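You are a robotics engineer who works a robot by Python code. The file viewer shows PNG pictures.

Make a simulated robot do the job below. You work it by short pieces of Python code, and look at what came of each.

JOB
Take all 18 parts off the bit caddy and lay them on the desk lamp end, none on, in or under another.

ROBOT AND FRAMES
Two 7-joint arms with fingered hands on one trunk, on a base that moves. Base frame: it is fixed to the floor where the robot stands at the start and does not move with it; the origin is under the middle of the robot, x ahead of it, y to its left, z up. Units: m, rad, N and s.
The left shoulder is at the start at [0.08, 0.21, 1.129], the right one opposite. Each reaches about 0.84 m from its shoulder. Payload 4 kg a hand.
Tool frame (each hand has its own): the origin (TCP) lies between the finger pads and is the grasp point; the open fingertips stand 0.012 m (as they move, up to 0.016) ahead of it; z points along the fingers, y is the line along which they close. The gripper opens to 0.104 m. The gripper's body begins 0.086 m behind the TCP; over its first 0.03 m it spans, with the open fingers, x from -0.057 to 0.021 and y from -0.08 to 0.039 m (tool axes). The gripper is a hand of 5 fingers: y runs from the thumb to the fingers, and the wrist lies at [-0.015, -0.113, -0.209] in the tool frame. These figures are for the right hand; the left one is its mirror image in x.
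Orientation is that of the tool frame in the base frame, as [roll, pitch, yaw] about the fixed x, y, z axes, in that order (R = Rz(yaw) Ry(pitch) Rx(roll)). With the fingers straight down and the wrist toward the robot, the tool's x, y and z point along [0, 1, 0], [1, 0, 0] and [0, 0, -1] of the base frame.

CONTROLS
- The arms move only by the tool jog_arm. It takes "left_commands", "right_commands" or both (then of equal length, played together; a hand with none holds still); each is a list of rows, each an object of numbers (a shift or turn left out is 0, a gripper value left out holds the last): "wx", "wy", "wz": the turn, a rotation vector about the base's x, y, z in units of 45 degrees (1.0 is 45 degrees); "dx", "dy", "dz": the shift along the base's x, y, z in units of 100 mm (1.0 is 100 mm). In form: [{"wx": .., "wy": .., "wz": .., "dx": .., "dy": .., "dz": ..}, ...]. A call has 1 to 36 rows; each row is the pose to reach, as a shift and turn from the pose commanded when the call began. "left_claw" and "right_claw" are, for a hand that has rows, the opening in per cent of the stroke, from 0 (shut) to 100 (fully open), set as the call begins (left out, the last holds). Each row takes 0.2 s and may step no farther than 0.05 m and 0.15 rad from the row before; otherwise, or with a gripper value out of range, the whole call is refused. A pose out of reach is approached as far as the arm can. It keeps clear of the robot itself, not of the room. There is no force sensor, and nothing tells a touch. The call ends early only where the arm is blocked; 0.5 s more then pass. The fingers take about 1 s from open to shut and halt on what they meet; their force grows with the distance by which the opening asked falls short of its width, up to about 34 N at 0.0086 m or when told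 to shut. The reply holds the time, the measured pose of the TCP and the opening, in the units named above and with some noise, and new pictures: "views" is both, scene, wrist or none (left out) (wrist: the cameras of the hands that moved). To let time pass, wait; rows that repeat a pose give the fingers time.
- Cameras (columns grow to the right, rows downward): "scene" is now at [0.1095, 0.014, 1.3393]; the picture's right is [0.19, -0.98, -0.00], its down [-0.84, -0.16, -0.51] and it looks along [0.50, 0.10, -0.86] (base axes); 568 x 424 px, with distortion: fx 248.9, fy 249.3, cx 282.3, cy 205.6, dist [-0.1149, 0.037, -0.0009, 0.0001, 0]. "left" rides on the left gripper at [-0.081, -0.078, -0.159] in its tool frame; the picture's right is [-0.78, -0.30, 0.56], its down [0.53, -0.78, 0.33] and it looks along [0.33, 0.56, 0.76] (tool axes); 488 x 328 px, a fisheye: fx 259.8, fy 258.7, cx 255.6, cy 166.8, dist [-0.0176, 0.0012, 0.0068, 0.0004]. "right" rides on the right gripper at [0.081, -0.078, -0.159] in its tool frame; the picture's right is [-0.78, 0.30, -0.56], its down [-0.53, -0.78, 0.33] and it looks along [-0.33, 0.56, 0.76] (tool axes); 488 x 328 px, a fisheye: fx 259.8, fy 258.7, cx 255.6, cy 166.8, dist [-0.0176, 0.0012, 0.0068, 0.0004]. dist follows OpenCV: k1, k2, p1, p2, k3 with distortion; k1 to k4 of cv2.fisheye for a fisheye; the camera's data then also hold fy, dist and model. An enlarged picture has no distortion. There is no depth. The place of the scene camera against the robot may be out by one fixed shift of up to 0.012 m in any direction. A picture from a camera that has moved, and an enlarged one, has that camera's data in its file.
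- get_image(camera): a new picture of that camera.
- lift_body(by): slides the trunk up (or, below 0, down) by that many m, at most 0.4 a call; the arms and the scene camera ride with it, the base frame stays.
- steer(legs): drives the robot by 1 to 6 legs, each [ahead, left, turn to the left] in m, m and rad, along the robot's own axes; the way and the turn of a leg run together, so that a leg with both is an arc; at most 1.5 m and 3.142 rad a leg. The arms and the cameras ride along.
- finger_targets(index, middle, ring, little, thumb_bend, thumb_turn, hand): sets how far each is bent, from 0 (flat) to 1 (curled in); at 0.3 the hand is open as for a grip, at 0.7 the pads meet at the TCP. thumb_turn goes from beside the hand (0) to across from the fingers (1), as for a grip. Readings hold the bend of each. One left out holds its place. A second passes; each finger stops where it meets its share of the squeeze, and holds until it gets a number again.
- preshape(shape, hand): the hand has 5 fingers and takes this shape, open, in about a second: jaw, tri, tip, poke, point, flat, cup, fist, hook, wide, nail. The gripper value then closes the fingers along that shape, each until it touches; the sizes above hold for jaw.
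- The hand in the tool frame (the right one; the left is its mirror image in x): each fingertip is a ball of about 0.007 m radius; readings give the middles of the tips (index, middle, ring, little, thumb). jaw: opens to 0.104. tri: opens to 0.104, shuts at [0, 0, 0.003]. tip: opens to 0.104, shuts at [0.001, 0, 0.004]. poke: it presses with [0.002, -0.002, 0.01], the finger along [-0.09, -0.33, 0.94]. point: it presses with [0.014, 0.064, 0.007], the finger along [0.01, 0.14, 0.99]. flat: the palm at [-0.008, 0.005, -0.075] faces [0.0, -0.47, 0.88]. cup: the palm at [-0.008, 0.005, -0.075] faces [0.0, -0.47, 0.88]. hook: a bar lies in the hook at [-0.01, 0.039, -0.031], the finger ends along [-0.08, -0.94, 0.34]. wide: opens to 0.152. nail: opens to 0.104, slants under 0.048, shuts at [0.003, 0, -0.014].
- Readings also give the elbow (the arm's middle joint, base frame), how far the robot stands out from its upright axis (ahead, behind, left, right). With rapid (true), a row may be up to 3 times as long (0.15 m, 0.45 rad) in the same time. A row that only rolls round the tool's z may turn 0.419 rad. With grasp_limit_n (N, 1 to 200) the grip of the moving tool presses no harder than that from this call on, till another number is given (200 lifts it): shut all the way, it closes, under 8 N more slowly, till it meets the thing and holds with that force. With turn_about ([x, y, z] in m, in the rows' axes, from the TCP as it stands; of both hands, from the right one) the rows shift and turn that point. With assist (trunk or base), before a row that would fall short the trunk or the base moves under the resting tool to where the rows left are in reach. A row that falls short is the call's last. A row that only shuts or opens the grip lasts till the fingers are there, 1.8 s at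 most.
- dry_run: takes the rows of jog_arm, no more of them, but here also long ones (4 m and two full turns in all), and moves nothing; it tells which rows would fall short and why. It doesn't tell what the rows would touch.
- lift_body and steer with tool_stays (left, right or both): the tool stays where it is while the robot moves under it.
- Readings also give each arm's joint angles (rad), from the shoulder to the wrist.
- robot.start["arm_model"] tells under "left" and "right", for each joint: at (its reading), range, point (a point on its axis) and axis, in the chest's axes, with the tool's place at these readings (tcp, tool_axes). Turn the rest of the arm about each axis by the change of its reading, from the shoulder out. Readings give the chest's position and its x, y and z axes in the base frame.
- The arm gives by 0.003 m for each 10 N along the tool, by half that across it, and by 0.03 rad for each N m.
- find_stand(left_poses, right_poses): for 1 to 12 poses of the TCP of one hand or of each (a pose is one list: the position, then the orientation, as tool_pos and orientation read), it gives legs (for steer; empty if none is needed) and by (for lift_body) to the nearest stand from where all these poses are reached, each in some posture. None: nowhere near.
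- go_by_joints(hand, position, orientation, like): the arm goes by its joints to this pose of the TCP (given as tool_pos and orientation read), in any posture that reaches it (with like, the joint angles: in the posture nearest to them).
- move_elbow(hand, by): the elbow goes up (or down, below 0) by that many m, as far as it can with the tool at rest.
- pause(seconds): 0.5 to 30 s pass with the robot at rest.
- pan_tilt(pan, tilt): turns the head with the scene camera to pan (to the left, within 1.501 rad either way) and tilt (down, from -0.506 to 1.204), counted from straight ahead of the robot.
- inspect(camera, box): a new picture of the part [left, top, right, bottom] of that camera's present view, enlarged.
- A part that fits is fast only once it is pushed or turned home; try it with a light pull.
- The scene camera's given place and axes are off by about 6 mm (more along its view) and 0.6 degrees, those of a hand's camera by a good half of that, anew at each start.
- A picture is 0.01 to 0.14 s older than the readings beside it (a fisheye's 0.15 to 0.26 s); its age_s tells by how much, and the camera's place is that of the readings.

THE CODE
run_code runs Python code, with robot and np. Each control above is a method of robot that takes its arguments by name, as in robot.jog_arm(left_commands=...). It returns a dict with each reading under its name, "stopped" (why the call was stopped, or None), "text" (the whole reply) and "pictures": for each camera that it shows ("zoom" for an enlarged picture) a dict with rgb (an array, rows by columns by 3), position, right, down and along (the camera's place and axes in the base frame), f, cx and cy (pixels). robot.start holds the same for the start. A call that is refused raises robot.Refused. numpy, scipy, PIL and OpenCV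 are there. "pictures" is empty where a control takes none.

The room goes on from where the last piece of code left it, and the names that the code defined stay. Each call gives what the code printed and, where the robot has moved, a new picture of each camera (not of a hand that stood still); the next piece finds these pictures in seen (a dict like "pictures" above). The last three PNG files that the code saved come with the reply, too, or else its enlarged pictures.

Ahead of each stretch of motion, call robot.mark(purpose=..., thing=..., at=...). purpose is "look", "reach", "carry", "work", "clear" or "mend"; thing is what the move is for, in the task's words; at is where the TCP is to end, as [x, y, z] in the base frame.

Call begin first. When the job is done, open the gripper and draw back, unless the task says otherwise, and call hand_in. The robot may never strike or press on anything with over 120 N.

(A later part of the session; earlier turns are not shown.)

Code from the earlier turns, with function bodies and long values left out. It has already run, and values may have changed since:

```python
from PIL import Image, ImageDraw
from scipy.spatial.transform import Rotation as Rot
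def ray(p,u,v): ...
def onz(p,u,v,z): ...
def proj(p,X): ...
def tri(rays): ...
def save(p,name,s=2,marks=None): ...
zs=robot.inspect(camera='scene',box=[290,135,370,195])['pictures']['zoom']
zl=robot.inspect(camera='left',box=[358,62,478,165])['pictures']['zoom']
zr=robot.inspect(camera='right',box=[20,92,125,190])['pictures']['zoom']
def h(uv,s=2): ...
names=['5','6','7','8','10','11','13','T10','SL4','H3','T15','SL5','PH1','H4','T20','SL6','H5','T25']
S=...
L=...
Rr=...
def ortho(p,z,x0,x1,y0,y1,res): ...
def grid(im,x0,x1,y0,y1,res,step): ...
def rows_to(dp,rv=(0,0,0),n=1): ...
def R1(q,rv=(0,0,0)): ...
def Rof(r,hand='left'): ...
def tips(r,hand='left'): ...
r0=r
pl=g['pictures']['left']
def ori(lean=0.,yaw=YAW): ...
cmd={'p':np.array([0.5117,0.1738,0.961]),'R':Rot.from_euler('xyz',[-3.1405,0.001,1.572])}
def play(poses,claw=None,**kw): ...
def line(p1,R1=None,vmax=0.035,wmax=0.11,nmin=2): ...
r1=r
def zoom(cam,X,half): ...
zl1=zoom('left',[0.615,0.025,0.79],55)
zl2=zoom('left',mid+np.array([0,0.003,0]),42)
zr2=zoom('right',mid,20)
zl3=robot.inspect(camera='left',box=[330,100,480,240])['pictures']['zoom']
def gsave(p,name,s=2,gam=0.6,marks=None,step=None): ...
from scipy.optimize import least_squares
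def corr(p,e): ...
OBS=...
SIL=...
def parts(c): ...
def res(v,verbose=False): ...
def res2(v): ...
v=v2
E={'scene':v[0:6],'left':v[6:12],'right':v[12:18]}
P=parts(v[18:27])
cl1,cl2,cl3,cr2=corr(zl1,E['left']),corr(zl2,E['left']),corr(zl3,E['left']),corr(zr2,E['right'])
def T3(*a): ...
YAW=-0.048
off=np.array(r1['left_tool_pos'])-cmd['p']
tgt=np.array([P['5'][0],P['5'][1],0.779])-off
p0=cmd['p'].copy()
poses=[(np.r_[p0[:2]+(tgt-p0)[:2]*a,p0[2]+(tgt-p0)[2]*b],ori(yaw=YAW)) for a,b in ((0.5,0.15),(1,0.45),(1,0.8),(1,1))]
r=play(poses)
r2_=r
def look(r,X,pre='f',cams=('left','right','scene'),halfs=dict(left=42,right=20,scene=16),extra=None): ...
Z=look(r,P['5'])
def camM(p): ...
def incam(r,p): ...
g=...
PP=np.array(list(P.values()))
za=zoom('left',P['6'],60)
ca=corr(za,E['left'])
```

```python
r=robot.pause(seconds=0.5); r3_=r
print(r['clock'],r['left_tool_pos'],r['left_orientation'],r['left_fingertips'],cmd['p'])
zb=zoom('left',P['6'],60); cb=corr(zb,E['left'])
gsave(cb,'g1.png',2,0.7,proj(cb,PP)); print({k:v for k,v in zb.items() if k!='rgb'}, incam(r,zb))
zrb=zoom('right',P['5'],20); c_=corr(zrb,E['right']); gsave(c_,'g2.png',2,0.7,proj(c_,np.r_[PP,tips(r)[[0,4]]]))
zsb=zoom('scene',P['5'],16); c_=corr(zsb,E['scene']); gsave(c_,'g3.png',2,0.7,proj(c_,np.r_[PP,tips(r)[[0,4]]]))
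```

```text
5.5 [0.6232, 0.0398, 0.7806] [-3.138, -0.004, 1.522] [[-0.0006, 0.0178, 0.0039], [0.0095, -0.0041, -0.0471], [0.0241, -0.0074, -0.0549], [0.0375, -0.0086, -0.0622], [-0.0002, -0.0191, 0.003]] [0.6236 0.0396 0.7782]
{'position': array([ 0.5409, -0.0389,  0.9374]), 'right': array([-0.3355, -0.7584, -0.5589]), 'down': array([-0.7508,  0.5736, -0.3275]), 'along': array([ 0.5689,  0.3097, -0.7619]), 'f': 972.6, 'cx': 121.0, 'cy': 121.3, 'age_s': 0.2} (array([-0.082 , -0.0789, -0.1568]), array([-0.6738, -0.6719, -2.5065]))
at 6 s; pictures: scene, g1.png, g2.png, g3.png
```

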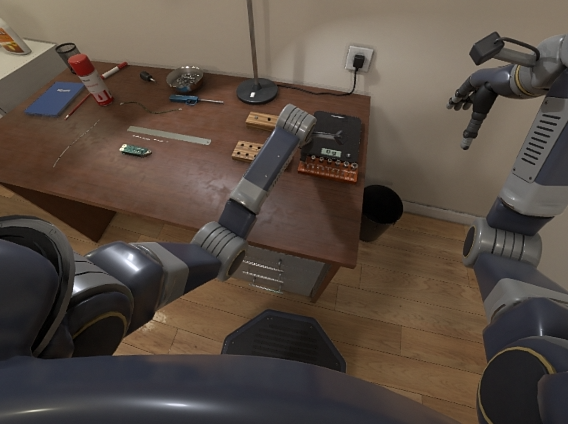

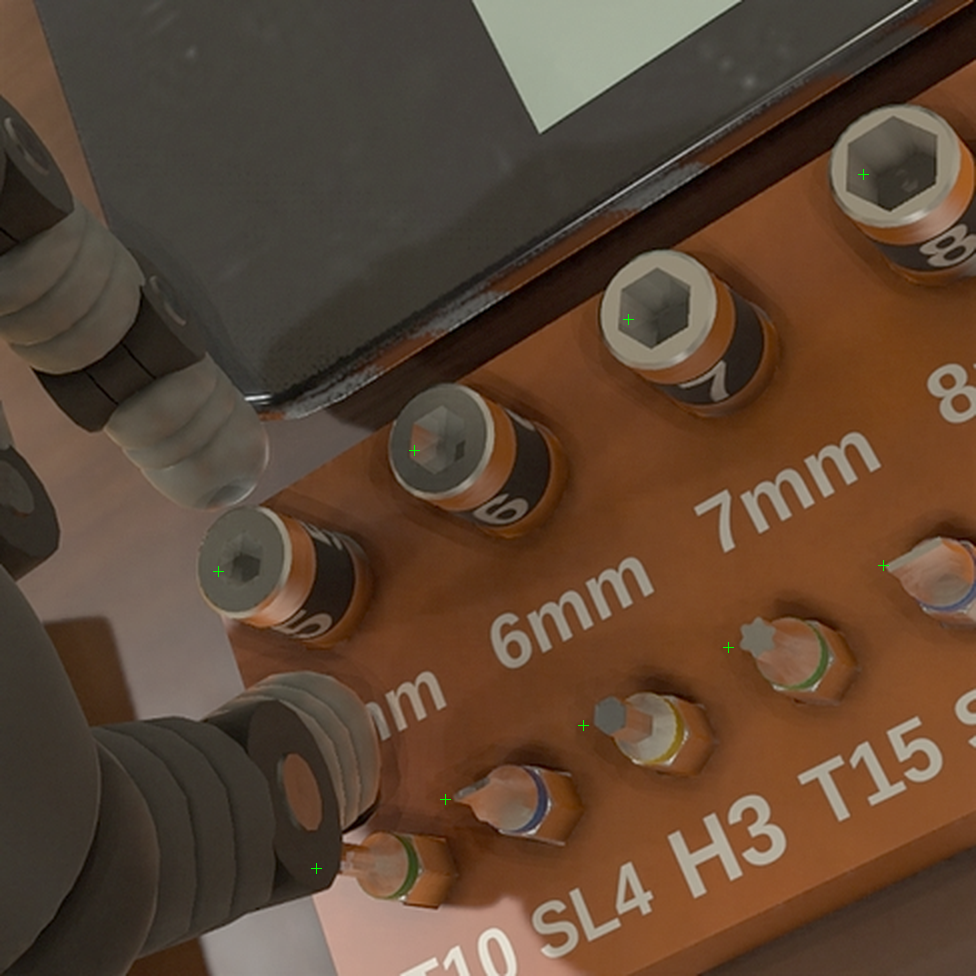

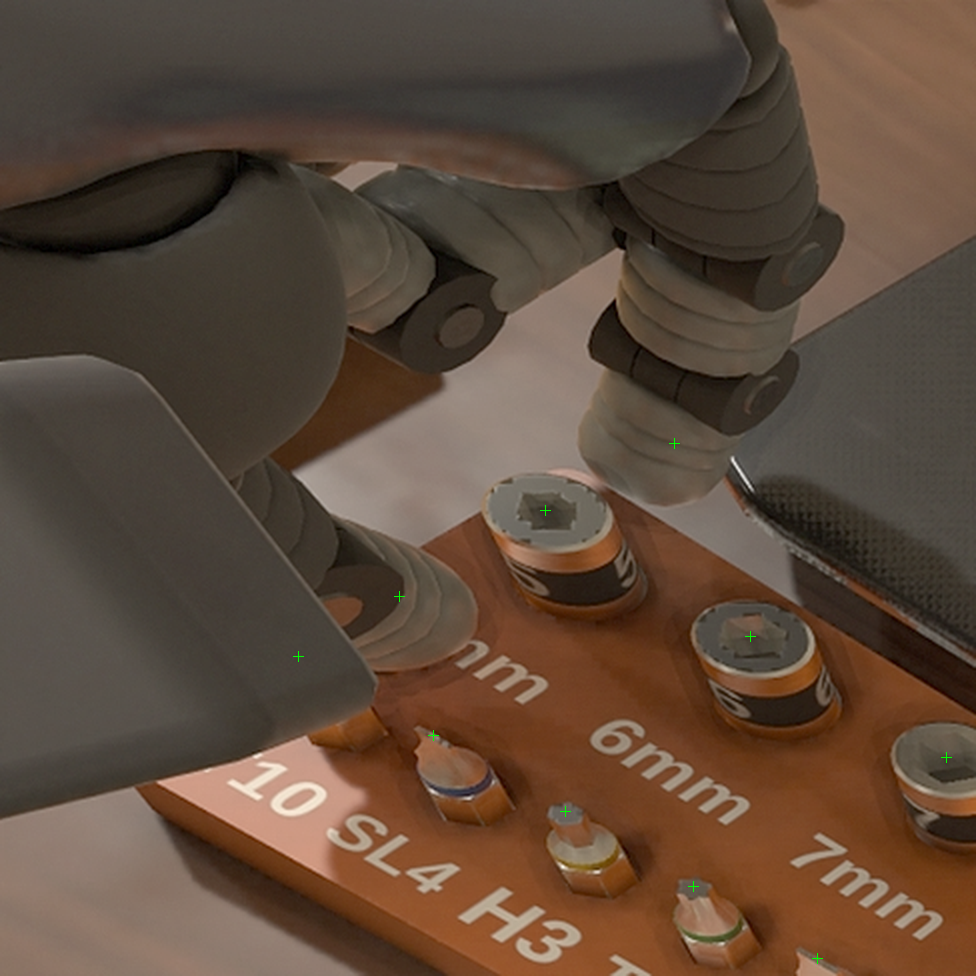

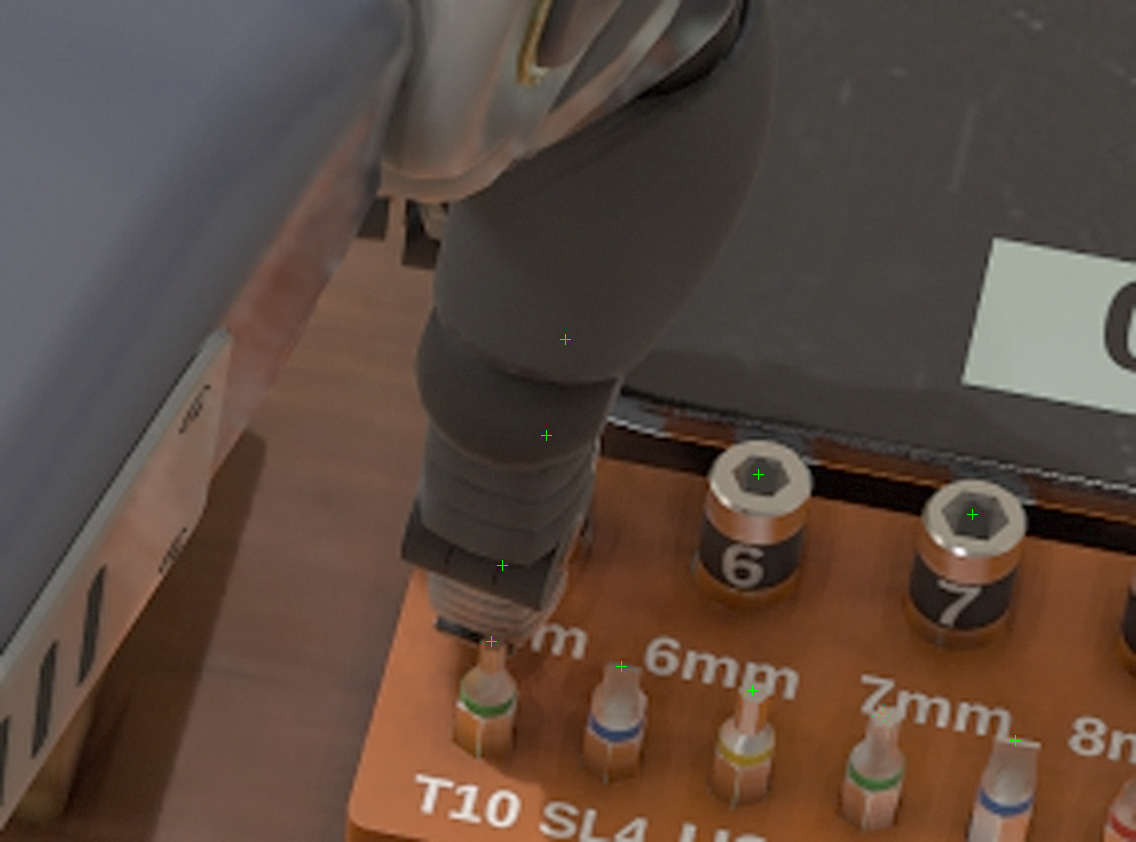

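```python
MNT_p,MNT_r=incam(r0,pl); MNT_R=Rot.from_rotvec(MNT_r)
def toolfromcam(p):
    R=camM(p)*MNT_R.inv(); return np.array(p['position'])-R.apply(MNT_p),R
def moved(p,d,w=np.zeros(3)):
    q=dict(p); t,_=toolfromcam(p); Rw=Rot.from_rotvec(w)
    q['position']=t+d+Rw.apply(np.array(p['position'])-t)
    for k in ('right','down','along'): q[k]=Rw.apply(np.array(p[k]))
    return q
FT=np.array(r1['left_fingertips'])
# pose index: 0 start, 1 hover (lagging), 2 at the socket
OBS=[('s',zs,dict(zip(names,S)),None),('l',zl,dict(zip(names,L)),0),('r',zr,dict(zip(names,Rr)),None)]+[(c,z,d,1 if c=='l' else None) for c,z,d,k in OBS[3:7]]+[
 ('l',zb,{'5':(243,561),'6':(440,441),'7':(655,308),'8':(893,165),'SL4':(468,793),'H3':(609,716),'T15':(757,637),'SL5':(906,554)},2),
 ('r',zrb,{'5':(547,511),'6':(752,637),'7':(948,758),'H3':(566,813),'T15':(693,887)},None),
 ('s',zsb,{'6':(759,474),'7':(973,515),'H3':(752,690),'T15':(886,715)},None)]
SIL=[(c,z,i,pts,1) for c,z,i,pts in [s[:4] for s in SIL[:4]]]+[('r',zrb,0,[(579,430),(586,462),(615,492),(660,505),(700,497),(725,470)],2),('r',zrb,4,[(455,575),(476,610),(470,640),(440,661),(400,670)],2),
 ('s',zsb,4,[(429,590),(567,580),(550,622),(510,642)],2)]
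CAMP=[zl,zl2,zb]
def res(v,verbose=False):
    E={'s':v[0:6],'l':v[6:12],'r':v[12:18]}; P=parts(v[18:27]); ek=v[27:45].reshape(3,6); dt=v[45:51].reshape(2,3); rad=v[51:53]
    out=[E['s'][:3]/0.008,E['s'][3:]/0.008,E['l'][:3]/0.003,E['l'][3:]/0.005,E['r'][:3]/0.003,E['r'][3:]/0.005,
         (ek/np.array([[.001]*3+[.002]*3,[.003]*3+[.005]*3,[.001]*3+[.002]*3])).ravel(),dt.ravel()/0.0004,(rad-[0.007,0.0078])/0.0004,[(v[22]-0.025)/0.0002,(v[23]-0.015)/0.00012]]
    for c,z,d,k in OBS:
        q=corr(z if k is None else moved(z,ek[k,:3],ek[k,3:]),E[c]); ns=list(d)
        rr=(proj(q,np.array([P[n] for n in ns]))-np.array([h(d[n]) for n in ns]))
        if verbose: print(c,np.sqrt((rr**2).mean()))
        out.append(rr.ravel()/0.7)
    for c,z,i,pts,k in SIL:
        q=corr(moved(z,ek[k,:3],ek[k,3:]) if c=='l' else z,E[c]); t,R=toolfromcam(moved(CAMP[k],ek[k,:3],ek[k,3:])); X=t+R.apply(FT[i]+dt[i//4])
        rr=np.array([np.linalg.norm(np.cross(X-o,dd))-rad[i//4] for o,dd in (ray(q,*h(p_)) for p_ in pts)])
        if verbose: print(c,i,rr*1000)
        out.append(rr/0.0004)
    return np.concatenate(out)
v0=np.r_[np.zeros(18),v[18:27],np.zeros(24),0.007,0.0078]
sol=least_squares(res,v0,x_scale=0.001); v=sol.x; res(v,True)
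sd=np.sqrt(np.diag(np.linalg.inv(sol.jac.T@sol.jac)))
print(v[:6],v[6:12],v[12:18]);print(v[18:27],sd[18:27]);print(v[27:45].reshape(3,6),v[45:],2*sol.cost)
E={'scene':v[0:6],'left':v[6:12],'right':v[12:18]}; P=parts(v[18:27]); PP=np.array(list(P.values()))
t,R=toolfromcam(moved(zb,v[39:42],v[42:45])); print('tool',t,'from cam',toolfromcam(zb)[0],'socket',P['5'],'rel',P['5']-t)
lcd=zoom('scene',[0.66,-0.04,0.77],20); save(lcd,'h.png',1)
```

```text
s 0.34710372787193605
l 0.4038000382895616
r 0.4024830082427178
l 0.4481054997423978
l 0.5939238422837995
l 0.5018552232483173
r 0.5062399413880547
l 0.958634403156413
r 0.27393930346419376
s 0.44691242769690914
l 0 [-0.1243 -0.033   0.0379  0.1166  0.0486  0.049   0.1547]
l 4 [ 0.0712 -0.0421 -0.2783 -0.2844  0.0091]
r 0 [-0.3975  0.0073 -0.0384 -0.1866  0.0137  0.3806]
r 4 [0.2367 0.2609 0.1511 0.0113 0.1147]
r 0 [-0.0955  0.0286  0.3972  0.1806 -0.2401 -0.2573]
r 4 [-0.2184 -0.0133  0.0686 -0.0404  0.222 ]
s 4 [ 0.0643 -0.0425  0.1022 -0.2067]
[-0.0026  0.0021 -0.0054  0.0014  0.01   -0.    ] [ 0.0035  0.0002 -0.0076 -0.0028 -0.     -0.0034] [-0.002  -0.0002  0.004  -0.0057  0.0014  0.0003]
[ 0.6203 -0.0374  0.7786 -0.0512  0.025   0.015  -0.0318  0.0002 -0.0002] [0.0009 0.0009 0.0011 0.0032 0.0001 0.0001 0.0001 0.0001 0.0002]
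[[-0.0003 -0.0001 -0.0002 -0.0001  0.001  -0.0008]
 [ 0.0001 -0.002  -0.0004 -0.0024 -0.0009 -0.0012]
 [ 0.0002  0.0003  0.0006  0.0005 -0.0009  0.0017]] [ 0.0001 -0.0001  0.0001  0.      0.0002 -0.0001  0.007   0.008 ] 118.09144037318073
tool [0.6228 0.0395 0.7795] from cam [0.6226 0.0392 0.7789] socket [0.6242 0.0375 0.7786] rel [ 0.0014 -0.002  -0.001 ]
at 6 s; pictures: h.png
```

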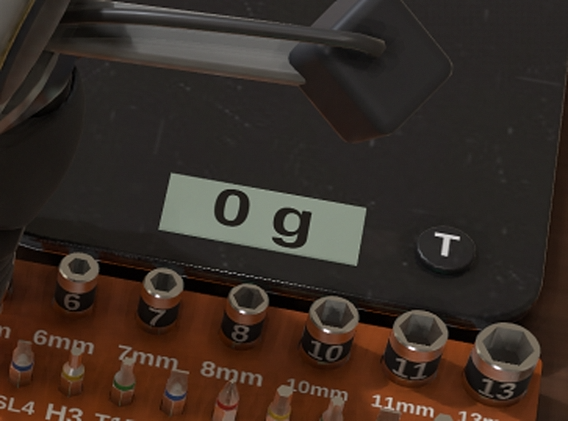

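```python
cb=corr(moved(zb,v[39:42],v[42:45]),E['left']); csb=corr(zsb,E['scene']); cs=corr(zs,E['scene']); cr=corr(zr,E['right']); cl=corr(moved(zl,v[27:30],v[30:33]),E['left']); crb=corr(zrb,E['right']); cr2=corr(zr2,E['right'])
cl1=corr(moved(zl1,v[33:36],v[36:39]),E['left']);cl3=corr(moved(zl3,v[33:36],v[36:39]),E['left'])
def plane(c,a,b):
    o,d1=ray(c,*h(a));_,d2=ray(c,*h(b)); n=np.cross(d1,d2); return o,n/np.linalg.norm(n)
def hit(c,u,pl_):
    o,d=ray(c,*h(u)); return o+d*((pl_[0]-o)@pl_[1])/(d@pl_[1])
pt=plane(csb,(610,392),(1136,478)); print([hit(cb,u,pt) for u in [(490,288),(700,152),(900,20)]])
print('lcd corner',T3((cb,(541,133)),(csb,(962,384)),(cs,(438,268)),(cr,(610,336)),(cl,(170,496))))
print('caddy FL top',T3((cs,(111,503)),(cl,(130,786)),(cr,(120,384)),(cl1,(447,946)),(cr2,(190,873))))
print('caddy FR top',T3((cs,(928,660)),(cl,(821,432)),(cr,(800,767)),(cl3,(865,498))))
print('bottom',T3((cs,(110,543)),(cl,(135,800)),(cr,(154,421)),(cr2,(245,945))))
print('corner',[onz(cb,*h(u),0.766) for u in [(250,403),(290,405),(200,340),(330,390)]])
print(P['5'],P['7'],P['13'])
```

```text
[array([0.6381, 0.0026, 0.7715]), array([ 0.6363, -0.0231,  0.7728]), array([ 0.6353, -0.0455,  0.7732])]
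lcd corner (array([ 0.6534, -0.0093,  0.7665]), [0.0001, 0.0005, 0.0004, 0.0004, 0.0003])
caddy FL top (array([0.5767, 0.0527, 0.7617]), [0.0002, 0.0003, 0.0002, 0.0001, 0.0])
caddy FR top (array([ 0.568 , -0.1232,  0.7604]), [0.0005, 0.0002, 0.0004, 0.0003])
bottom (array([0.5773, 0.0518, 0.7454]), [0.0011, 0.0011, 0.0012, 0.0014])
corner [array([0.6473, 0.0354, 0.766 ]), array([0.6439, 0.031 , 0.766 ]), array([0.6584, 0.0382, 0.766 ]), array([0.6425, 0.0258, 0.766 ])]
[0.6242 0.0375 0.7786] [ 0.6216 -0.0125  0.7786] [ 0.6165 -0.1123  0.7786]
at 6 s; pictures: none, as the robot has not moved
```

```python
YAW=-0.05
tg=cmd['p']+[0.0012,-0.0017,-0.002]
r=play([(tg,ori(yaw=YAW))])
r=play([(tg,ori(yaw=YAW))],claw=0,grasp_limit_n=6); print(r['left_fingertips'],r['left_bend'])
print(toolfromcam(robot.get_image(camera='left')['pictures']['left'])[0])
Z=look(r,P['5'],cams=('left','right'))
```

```text
t 6.0 pos [0.6237 0.0389 0.7775] err mm [-1.1304  1.0277  1.3   ] rot [0.0041 0.0014 0.0032] w 0.0223 
t 7.5 pos [0.6235 0.0386 0.777 ] err mm [-1.3304  0.7277  0.8   ] rot [0.0042 0.0034 0.0012] w 0.0107 
[[-0.001, 0.011, 0.0049], [0.009, -0.0038, -0.052], [0.0253, -0.0073, -0.0601], [0.0367, -0.0079, -0.0661], [-0.0005, -0.0117, 0.0018]] [0.67, 0.96, 0.98, 1.0, 0.66, 1.0]
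[0.6245 0.0379 0.7767]
at 8 s; pictures: scene, left, f_left.png, f_right.png
```

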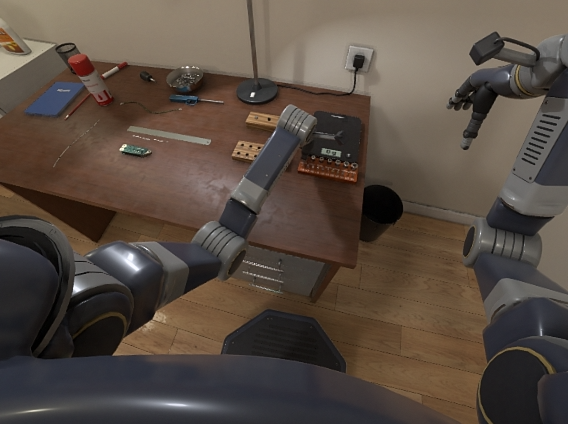

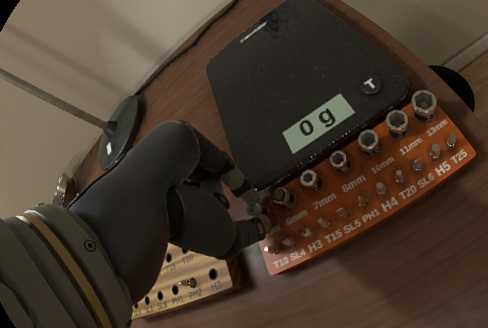

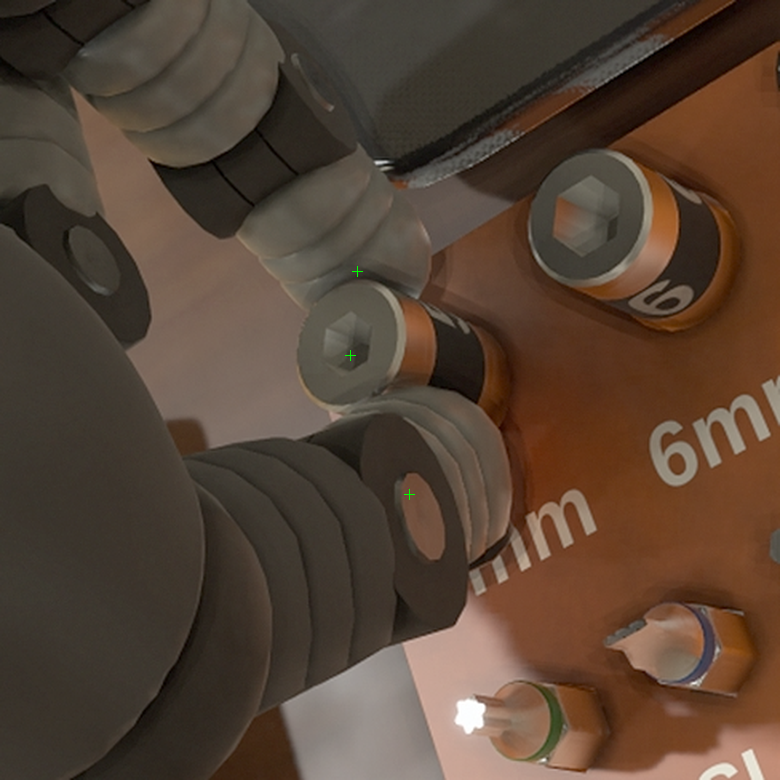

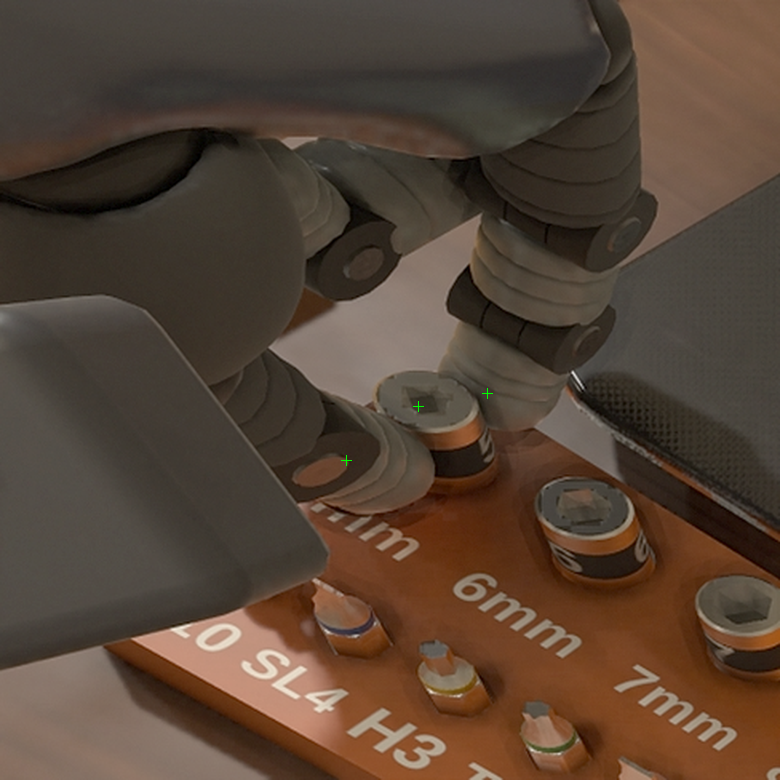

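```python
G5=cmd['p'].copy()
robot.mark(purpose='carry',thing='5 mm socket',at=[0.535,0.19,0.77])
poses=[(G5+[0,0,d],cmd['R']) for d in (0.004,0.011,0.019,0.026,0.028)]
r=play(poses); print(r['left_fingertips'])
Z=look(r,cmd['p']-[0,0,0.012],halfs=dict(left=50,right=24,scene=20))
```

```text
t 8.9 pos [0.6235 0.0384 0.8056] err mm [-1.3304  0.5277  1.4   ] rot [0.0041 0.0014 0.0012] w 0.0107 
[[-0.001, 0.011, 0.0049], [0.0081, -0.0015, -0.0586], [0.0253, -0.0051, -0.0648], [0.0364, -0.0065, -0.0698], [-0.0005, -0.0117, 0.0018]]
at 9 s; pictures: scene, left, f_left.png, f_right.png, f_scene.png
```

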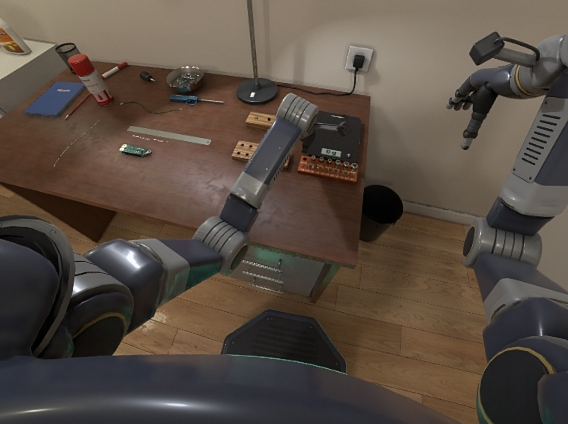

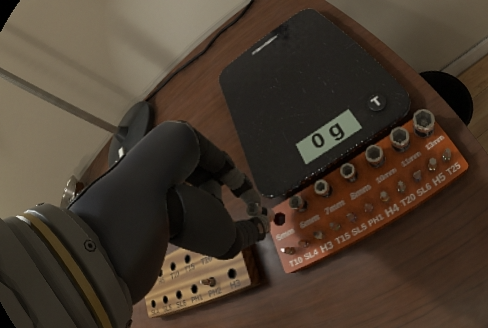

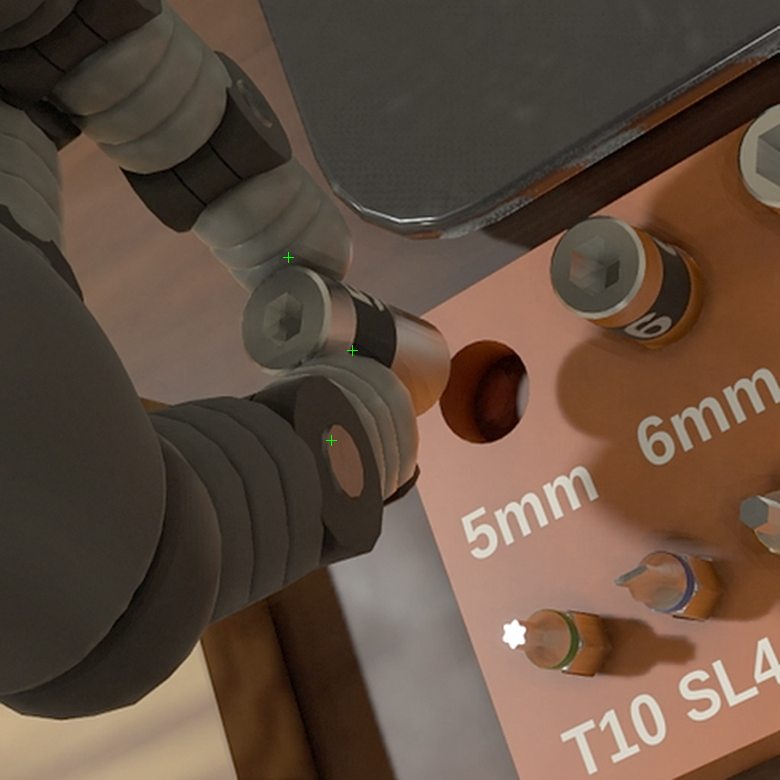

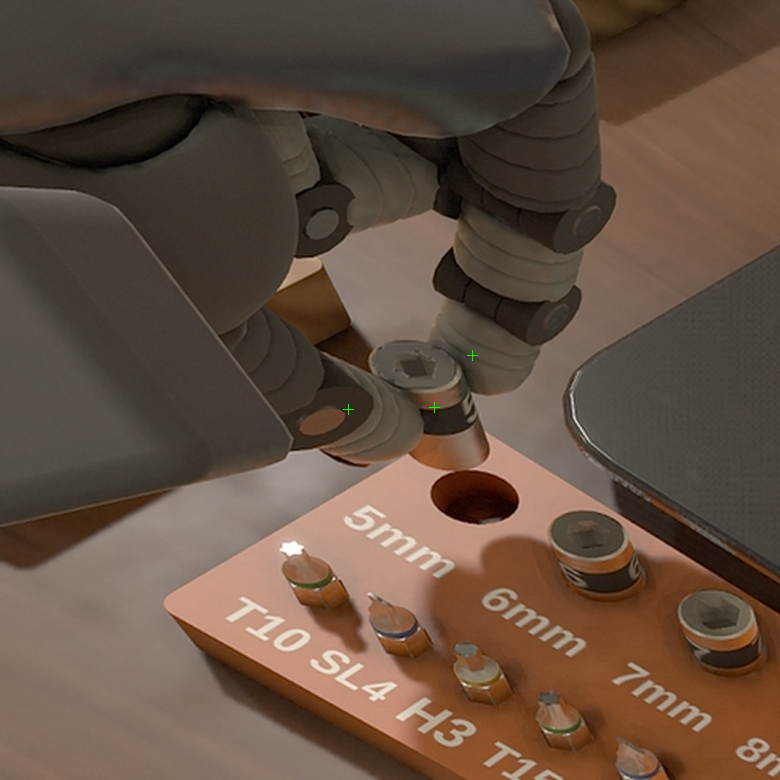

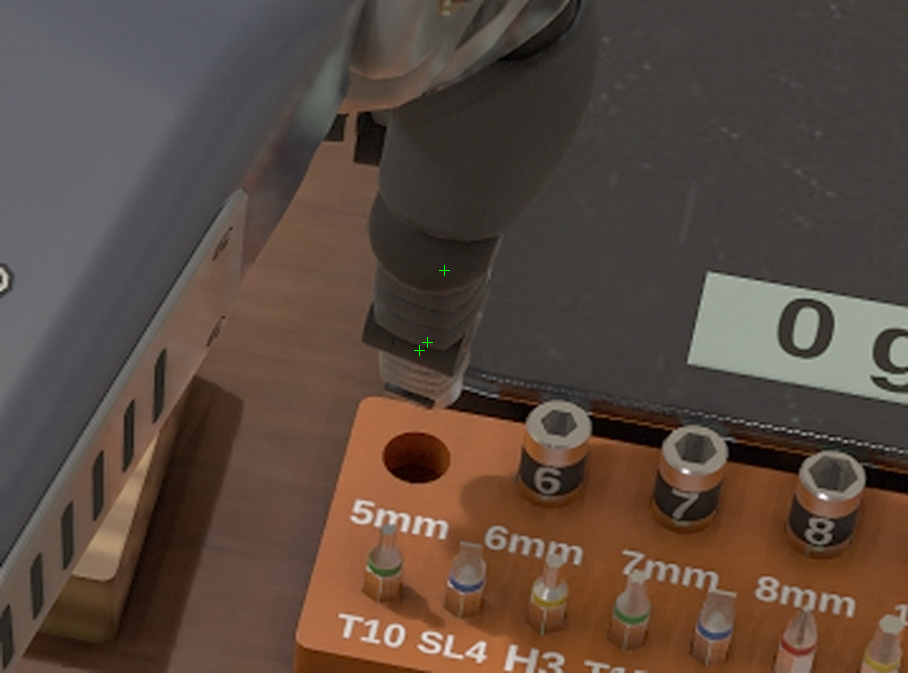

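```python
def circ(c,ax,rad,n=36):
    ax=np.array(ax,float)/np.linalg.norm(ax); a=np.cross(ax,[1,0,0]);a/=np.linalg.norm(a);b=np.cross(ax,a)
    t=np.linspace(0,2*np.pi,n,endpoint=False); return c+rad*(np.outer(np.cos(t),a)+np.outer(np.sin(t),b))
def dots(p,name,X,s=2,gam=0.7):
    im=Image.fromarray((255*(np.asarray(p['rgb'])/255.)**gam).astype(np.uint8)); im=im.resize((int(im.width*s),int(im.height*s)),Image.LANCZOS); d=ImageDraw.Draw(im)
    for u,v_ in proj(p,X):
        u=(u+.5)*s-.5;v_=(v_+.5)*s-.5; d.ellipse([u-1,v_-1,u+1,v_+1],fill=(0,255,0))
    im.save(name)
zq=zoom('left',cmd['p']-[0,0,0.012],28); tq,Rq=toolfromcam(zq); zq=corr(zq,E['left']); print(tq)
top=onz(Z['left'],*h((283,318),1.6),tq[2]+0.0016); print(top,top-tq)
X=np.r_[circ(top,[0,0,1],0.0059),circ(top-[0,0,0.025],[0,0,1],0.0059)]
dots(zq,'i1.png',X)
top2=onz(Z['right'],*h((415,365),1.6),tq[2]+0.0016)
dots(Z['right'],'i2.png',np.r_[circ(top2,[0,0,1],0.0059),circ(top2-[0,0,0.025],[0,0,1],0.0059)])
dots(Z['scene'],'i3.png',X)
```

```text
[0.624  0.0374 0.8053]
[0.6251 0.037  0.8069] [ 0.0011 -0.0004  0.0016]
at 9 s; pictures: i1.png, i2.png, i3.png
```

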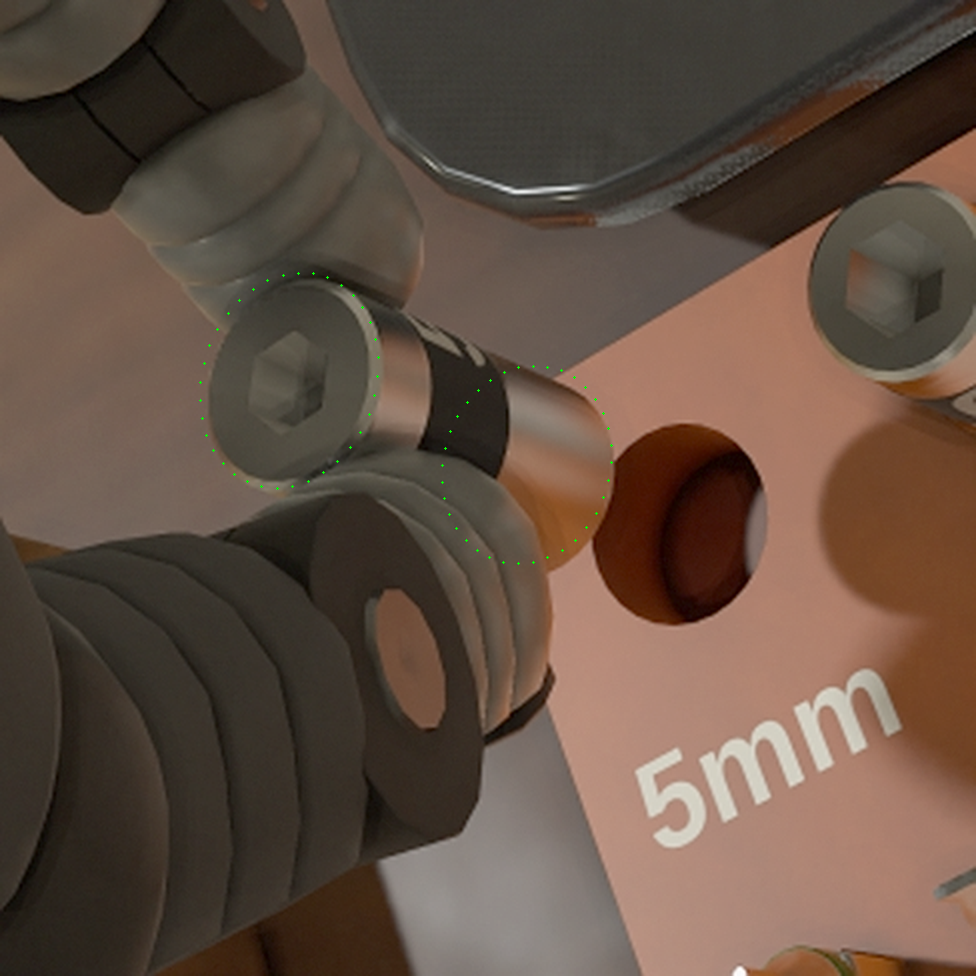

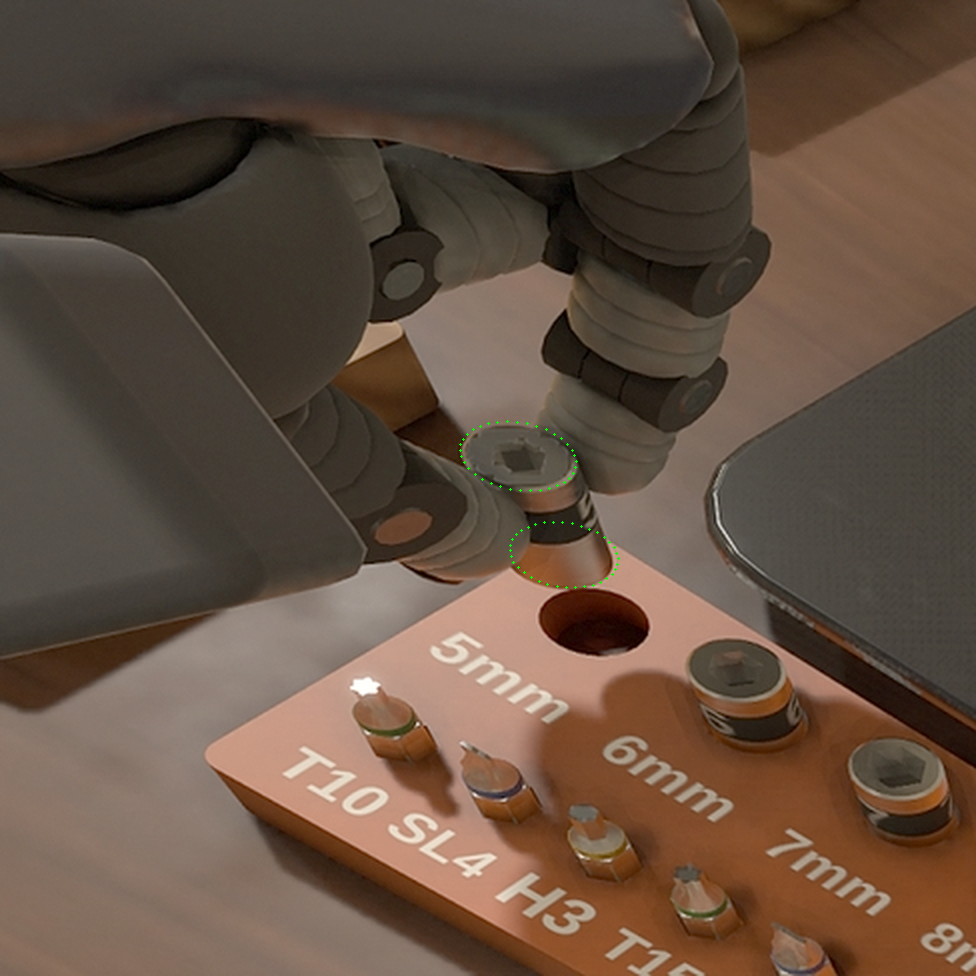

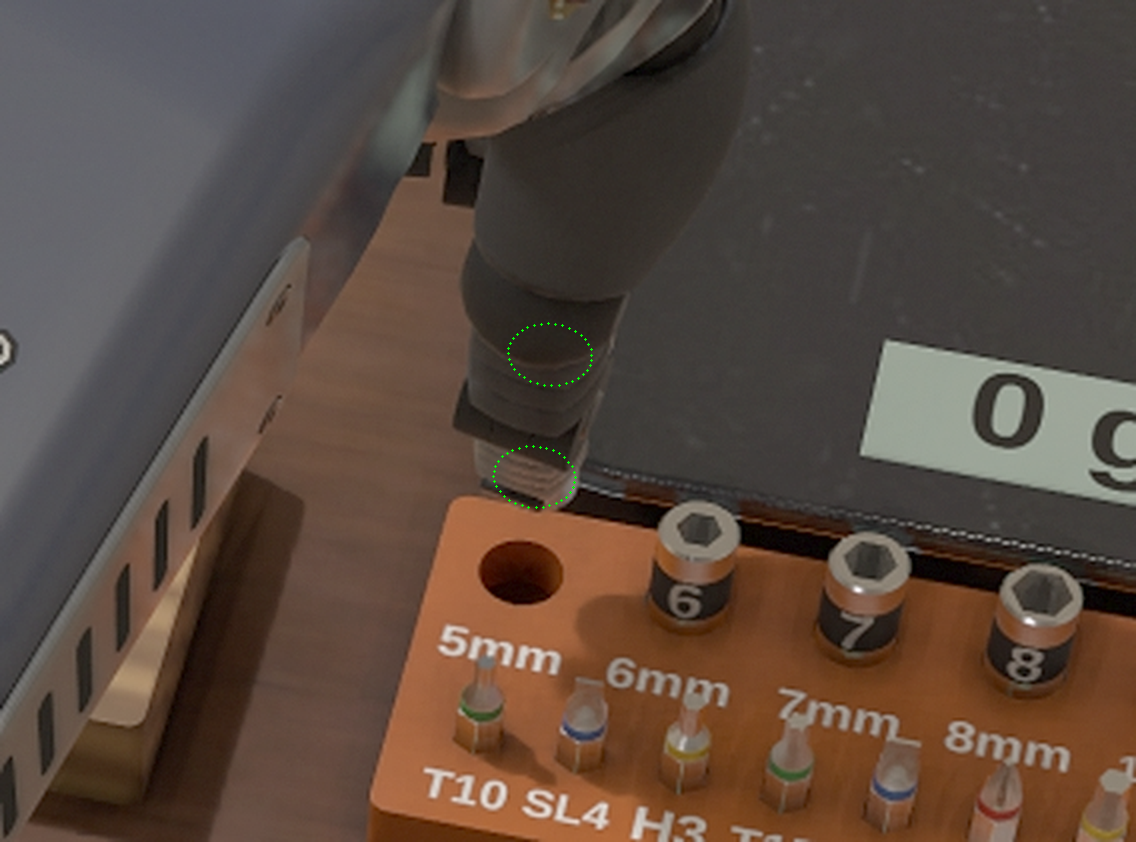

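```python
for a,b in (((111,503),(110,543)),((520,582),(515,620)),((915,660),(905,697))):
    t_=onz(cs,*h(a),0.7612); o,d=ray(cs,*h(b)); print(t_, (o+d*(t_[0]-o[0])/d[0]))
def ss(t): t=np.clip(t,0,1); return 3*t*t-2*t**3
def hop(p1,R1,zc,nup=4,ndn=4,a=2,b=2,vmax=0.04,wmax=0.125):
    """up to zc, across, down to p1; the sideways part starts after row a and ends b rows before the end"""
    p0,R0=cmd['p'],cmd['R']; p1=np.array(p1,float); w=(R1*R0.inv()).as_rotvec()
    nl=max(3,int(np.ceil(1.5*max(np.linalg.norm((p1-p0)[:2])/vmax,np.linalg.norm(w)/wmax))))
    n=max(a+nl+b,nup+ndn); nl=n-a-b; out=[]
    for k in range(1,n+1):
        s=ss((k-a)/nl); z=p0[2]+(zc-p0[2])*ss(k/nup)+(p1[2]-zc)*ss((k-(n-ndn))/ndn)
        out.append((np.r_[p0[:2]+(p1-p0)[:2]*s,z],Rot.from_rotvec(w*s)*R0))
    return out
PLACE={n:np.array([0.535,y]) for n,y in zip(names[:7],(0.175,0.145,0.115,0.085,0.053,0.02,-0.015))}
robot.mark(purpose='carry',thing='5 mm socket',at=[0.535,0.175,0.769])
r=play(hop(np.r_[PLACE['5'],0.7690],ori(yaw=YAW),0.818,nup=2,ndn=5,a=0,b=2))
Z=look(r,np.r_[PLACE['5'],0.75],halfs=dict(left=42,right=24,scene=20),cams=('left','scene'))
print(toolfromcam(robot.get_image(camera='left')['pictures']['left'])[0])
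```

```text
[0.5769 0.0529 0.7612] [0.5769 0.0523 0.7475]
[ 0.5723 -0.0365  0.7612] [ 0.5723 -0.0376  0.748 ]
[ 0.5674 -0.1205  0.7612] [ 0.5674 -0.1218  0.7482]
t 11.0 pos [0.5332 0.1772 0.7727] err mm [-1.8  2.2  3.7] rot [0.0041 0.0014 0.0012] w 0.0107 
[0.5343 0.1763 0.7714]
at 11 s; pictures: scene, left, f_left.png, f_scene.png
```

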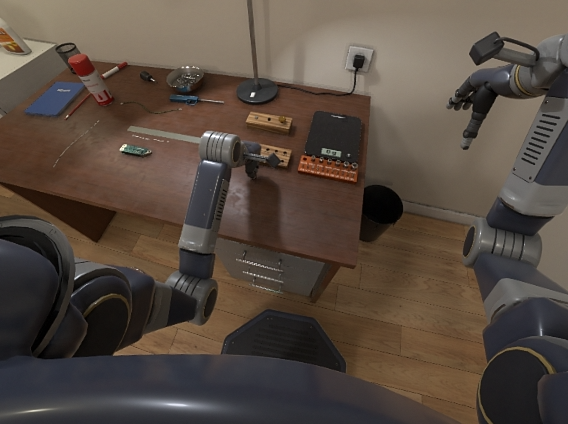

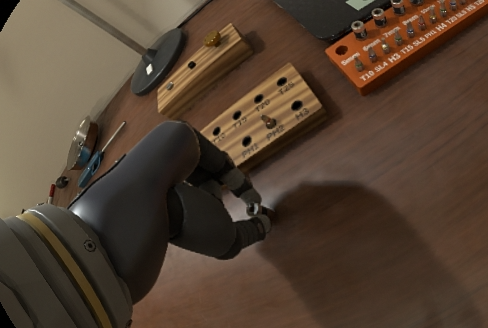

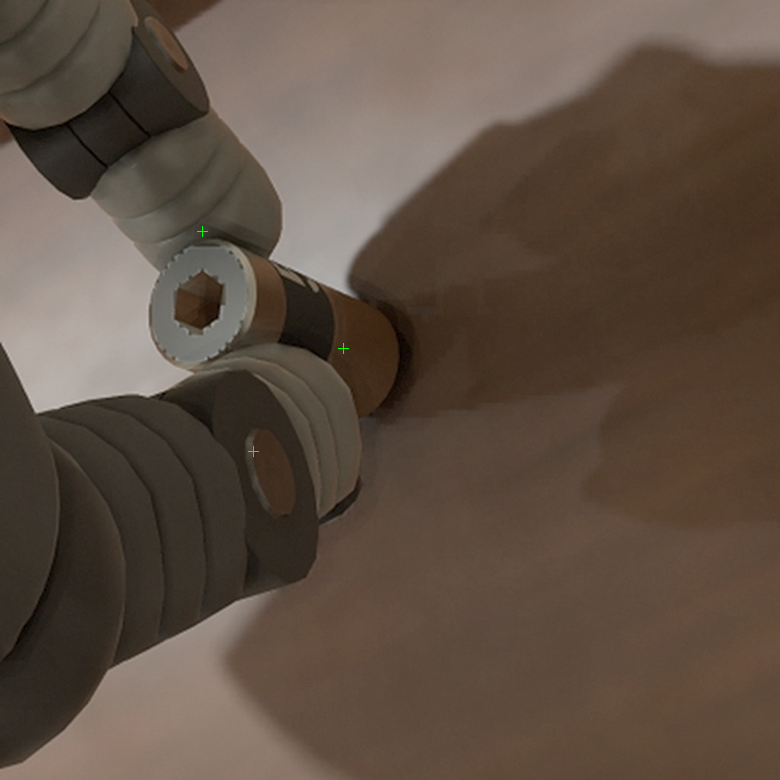

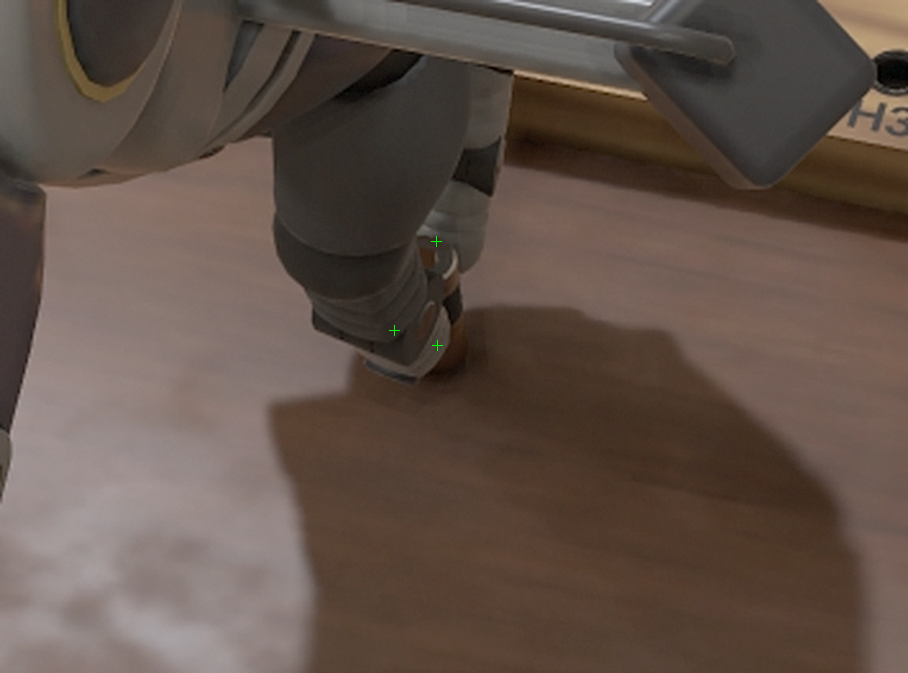

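```python
DIA=dict(zip(names[:7],(0.0118,0.0118,0.0118,0.0122,0.0146,0.016,0.0186)))
GOFF=np.array([0.0002,0.0004])
def pct(w): return (w-0.0015)/0.104*100
def check(n,pre='f',rad=None,half=36):
    z=zoom('left',P[n]-[0,0,0.004],half); t,R=toolfromcam(z); z=corr(z,E['left'])
    rad=DIA.get(n,0.0066)/2 if rad is None else rad
    c=np.r_[t[:2],P[n][2]]
    dots(z,pre+'.png',np.r_[circ(c,[0,0,1],rad),[c]],1.6); print('tcp(cam)',t,'part',P[n],'diff mm',(P[n]-t)*1000)
    return z,t
def release_and_reach(n,prev,w,zg=0.7762,zc=0.81,d=(0,0)):
    robot.mark(purpose='clear',thing=prev,at=[float(x) for x in cmd['p']])
    play([(cmd['p'].copy(),cmd['R'])],claw=pct(w))
    tg=np.r_[P[n][:2]+GOFF+d,zg]
    robot.mark(purpose='reach',thing=label(n),at=[float(x) for x in tg])
    return play(hop(tg,ori(yaw=YAW),zc,nup=4,ndn=6,a=2,b=3))
def label(n): return (n+' mm socket') if n in names[:7] else (n+' bit')
r=release_and_reach('6',label('5'),0.020)
zz,t=check('6')
zs_=corr(zoom('scene',np.r_[PLACE['5'],0.76],25),E['scene']); gsave(zs_,'p.png',1,0.8)
```

```text
t 12.3 pos [0.5334 0.1775 0.7716] err mm [-1.6  2.5  2.6] rot [0.0042 0.0034 0.0012] w 0.0197 
t 15.2 pos [0.6213 0.0142 0.7782] err mm [-1.8004  1.2834  2.    ] rot [0.0041 0.0014 0.0012] w 0.0178 
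tcp(cam) [0.6235 0.0138 0.7776] part [0.6229 0.0125 0.7786] diff mm [-0.5978 -1.2708  0.9495]
at 15 s; pictures: scene, left, f.png, p.png
```

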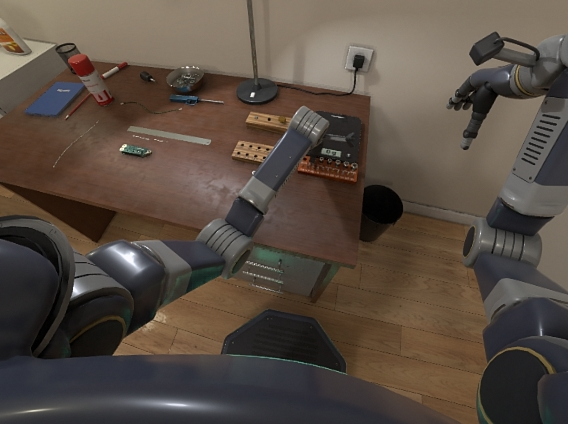

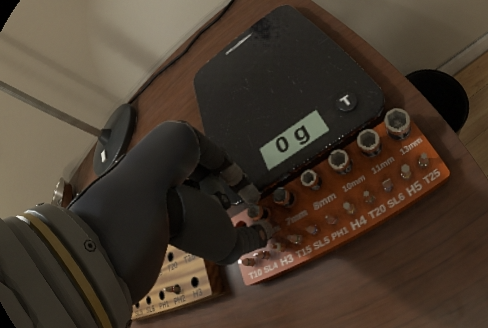

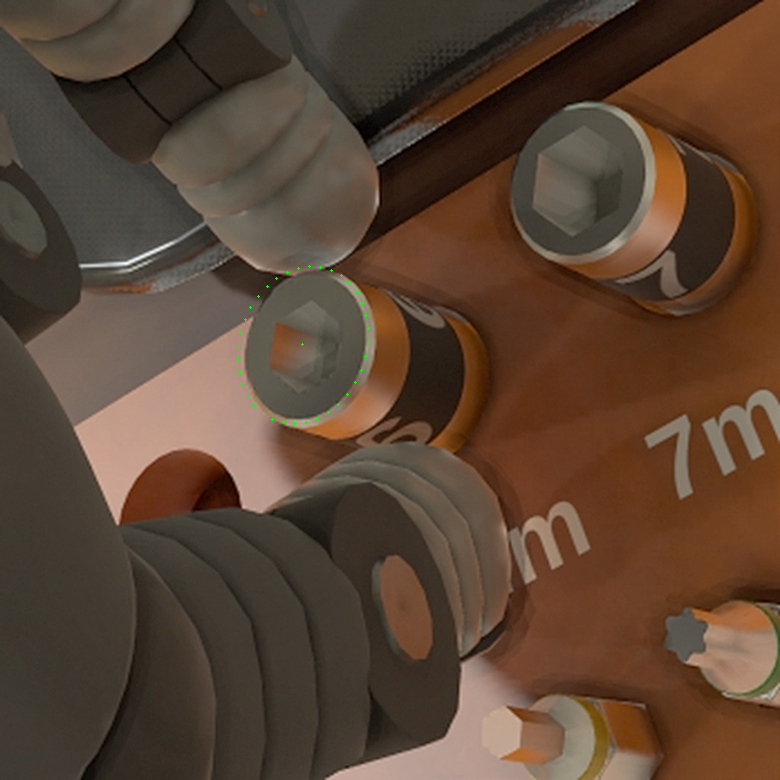

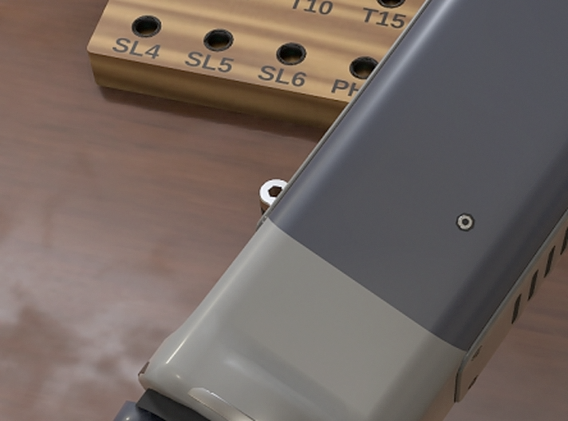

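```python
def pct(w): return w/0.102*100
def grip(n,lim=6):
    r=play([(cmd['p'].copy(),cmd['R'])],claw=0,grasp_limit_n=lim); print(' tips',r['left_fingertips'][0],r['left_fingertips'][4]); return r
def carry_socket(n,dz=-0.0072):
    tg=np.r_[PLACE[n],cmd['p'][2]+dz]
    robot.mark(purpose='carry',thing=label(n),at=[float(x) for x in tg])
    return play(hop(tg,ori(yaw=YAW),0.818,nup=6,ndn=6,a=4,b=3))
def held(pre='f',half=36):
    g=robot.get_image(camera='left'); t,R=toolfromcam(g['pictures']['left'])
    z=corr(zoom('left',t+R.apply([0,0,0.012]),half),E['left']); gsave(z,pre+'.png',1.4,0.7); print('tcp(cam)',t); return z
r=grip('6')
if r['left_width']>0.008:
    r=carry_socket('6'); zz=held()
```

```text
t 16.5 pos [0.6231 0.0144 0.7775] err mm [-0.0004  1.4834  1.3   ] rot [0.0042 0.0034 0.0012] w 0.0088 
 tips [-0.0007, 0.0102, 0.0039] [0.0005, -0.011, 0.0023]
t 19.4 pos [0.5335 0.1459 0.7728] err mm [-1.5  0.9  3.8] rot [0.0041 0.0014 0.0012] w 0.0066 
tcp(cam) [0.534  0.1458 0.7708]
at 19 s; pictures: scene, left, f.png
```

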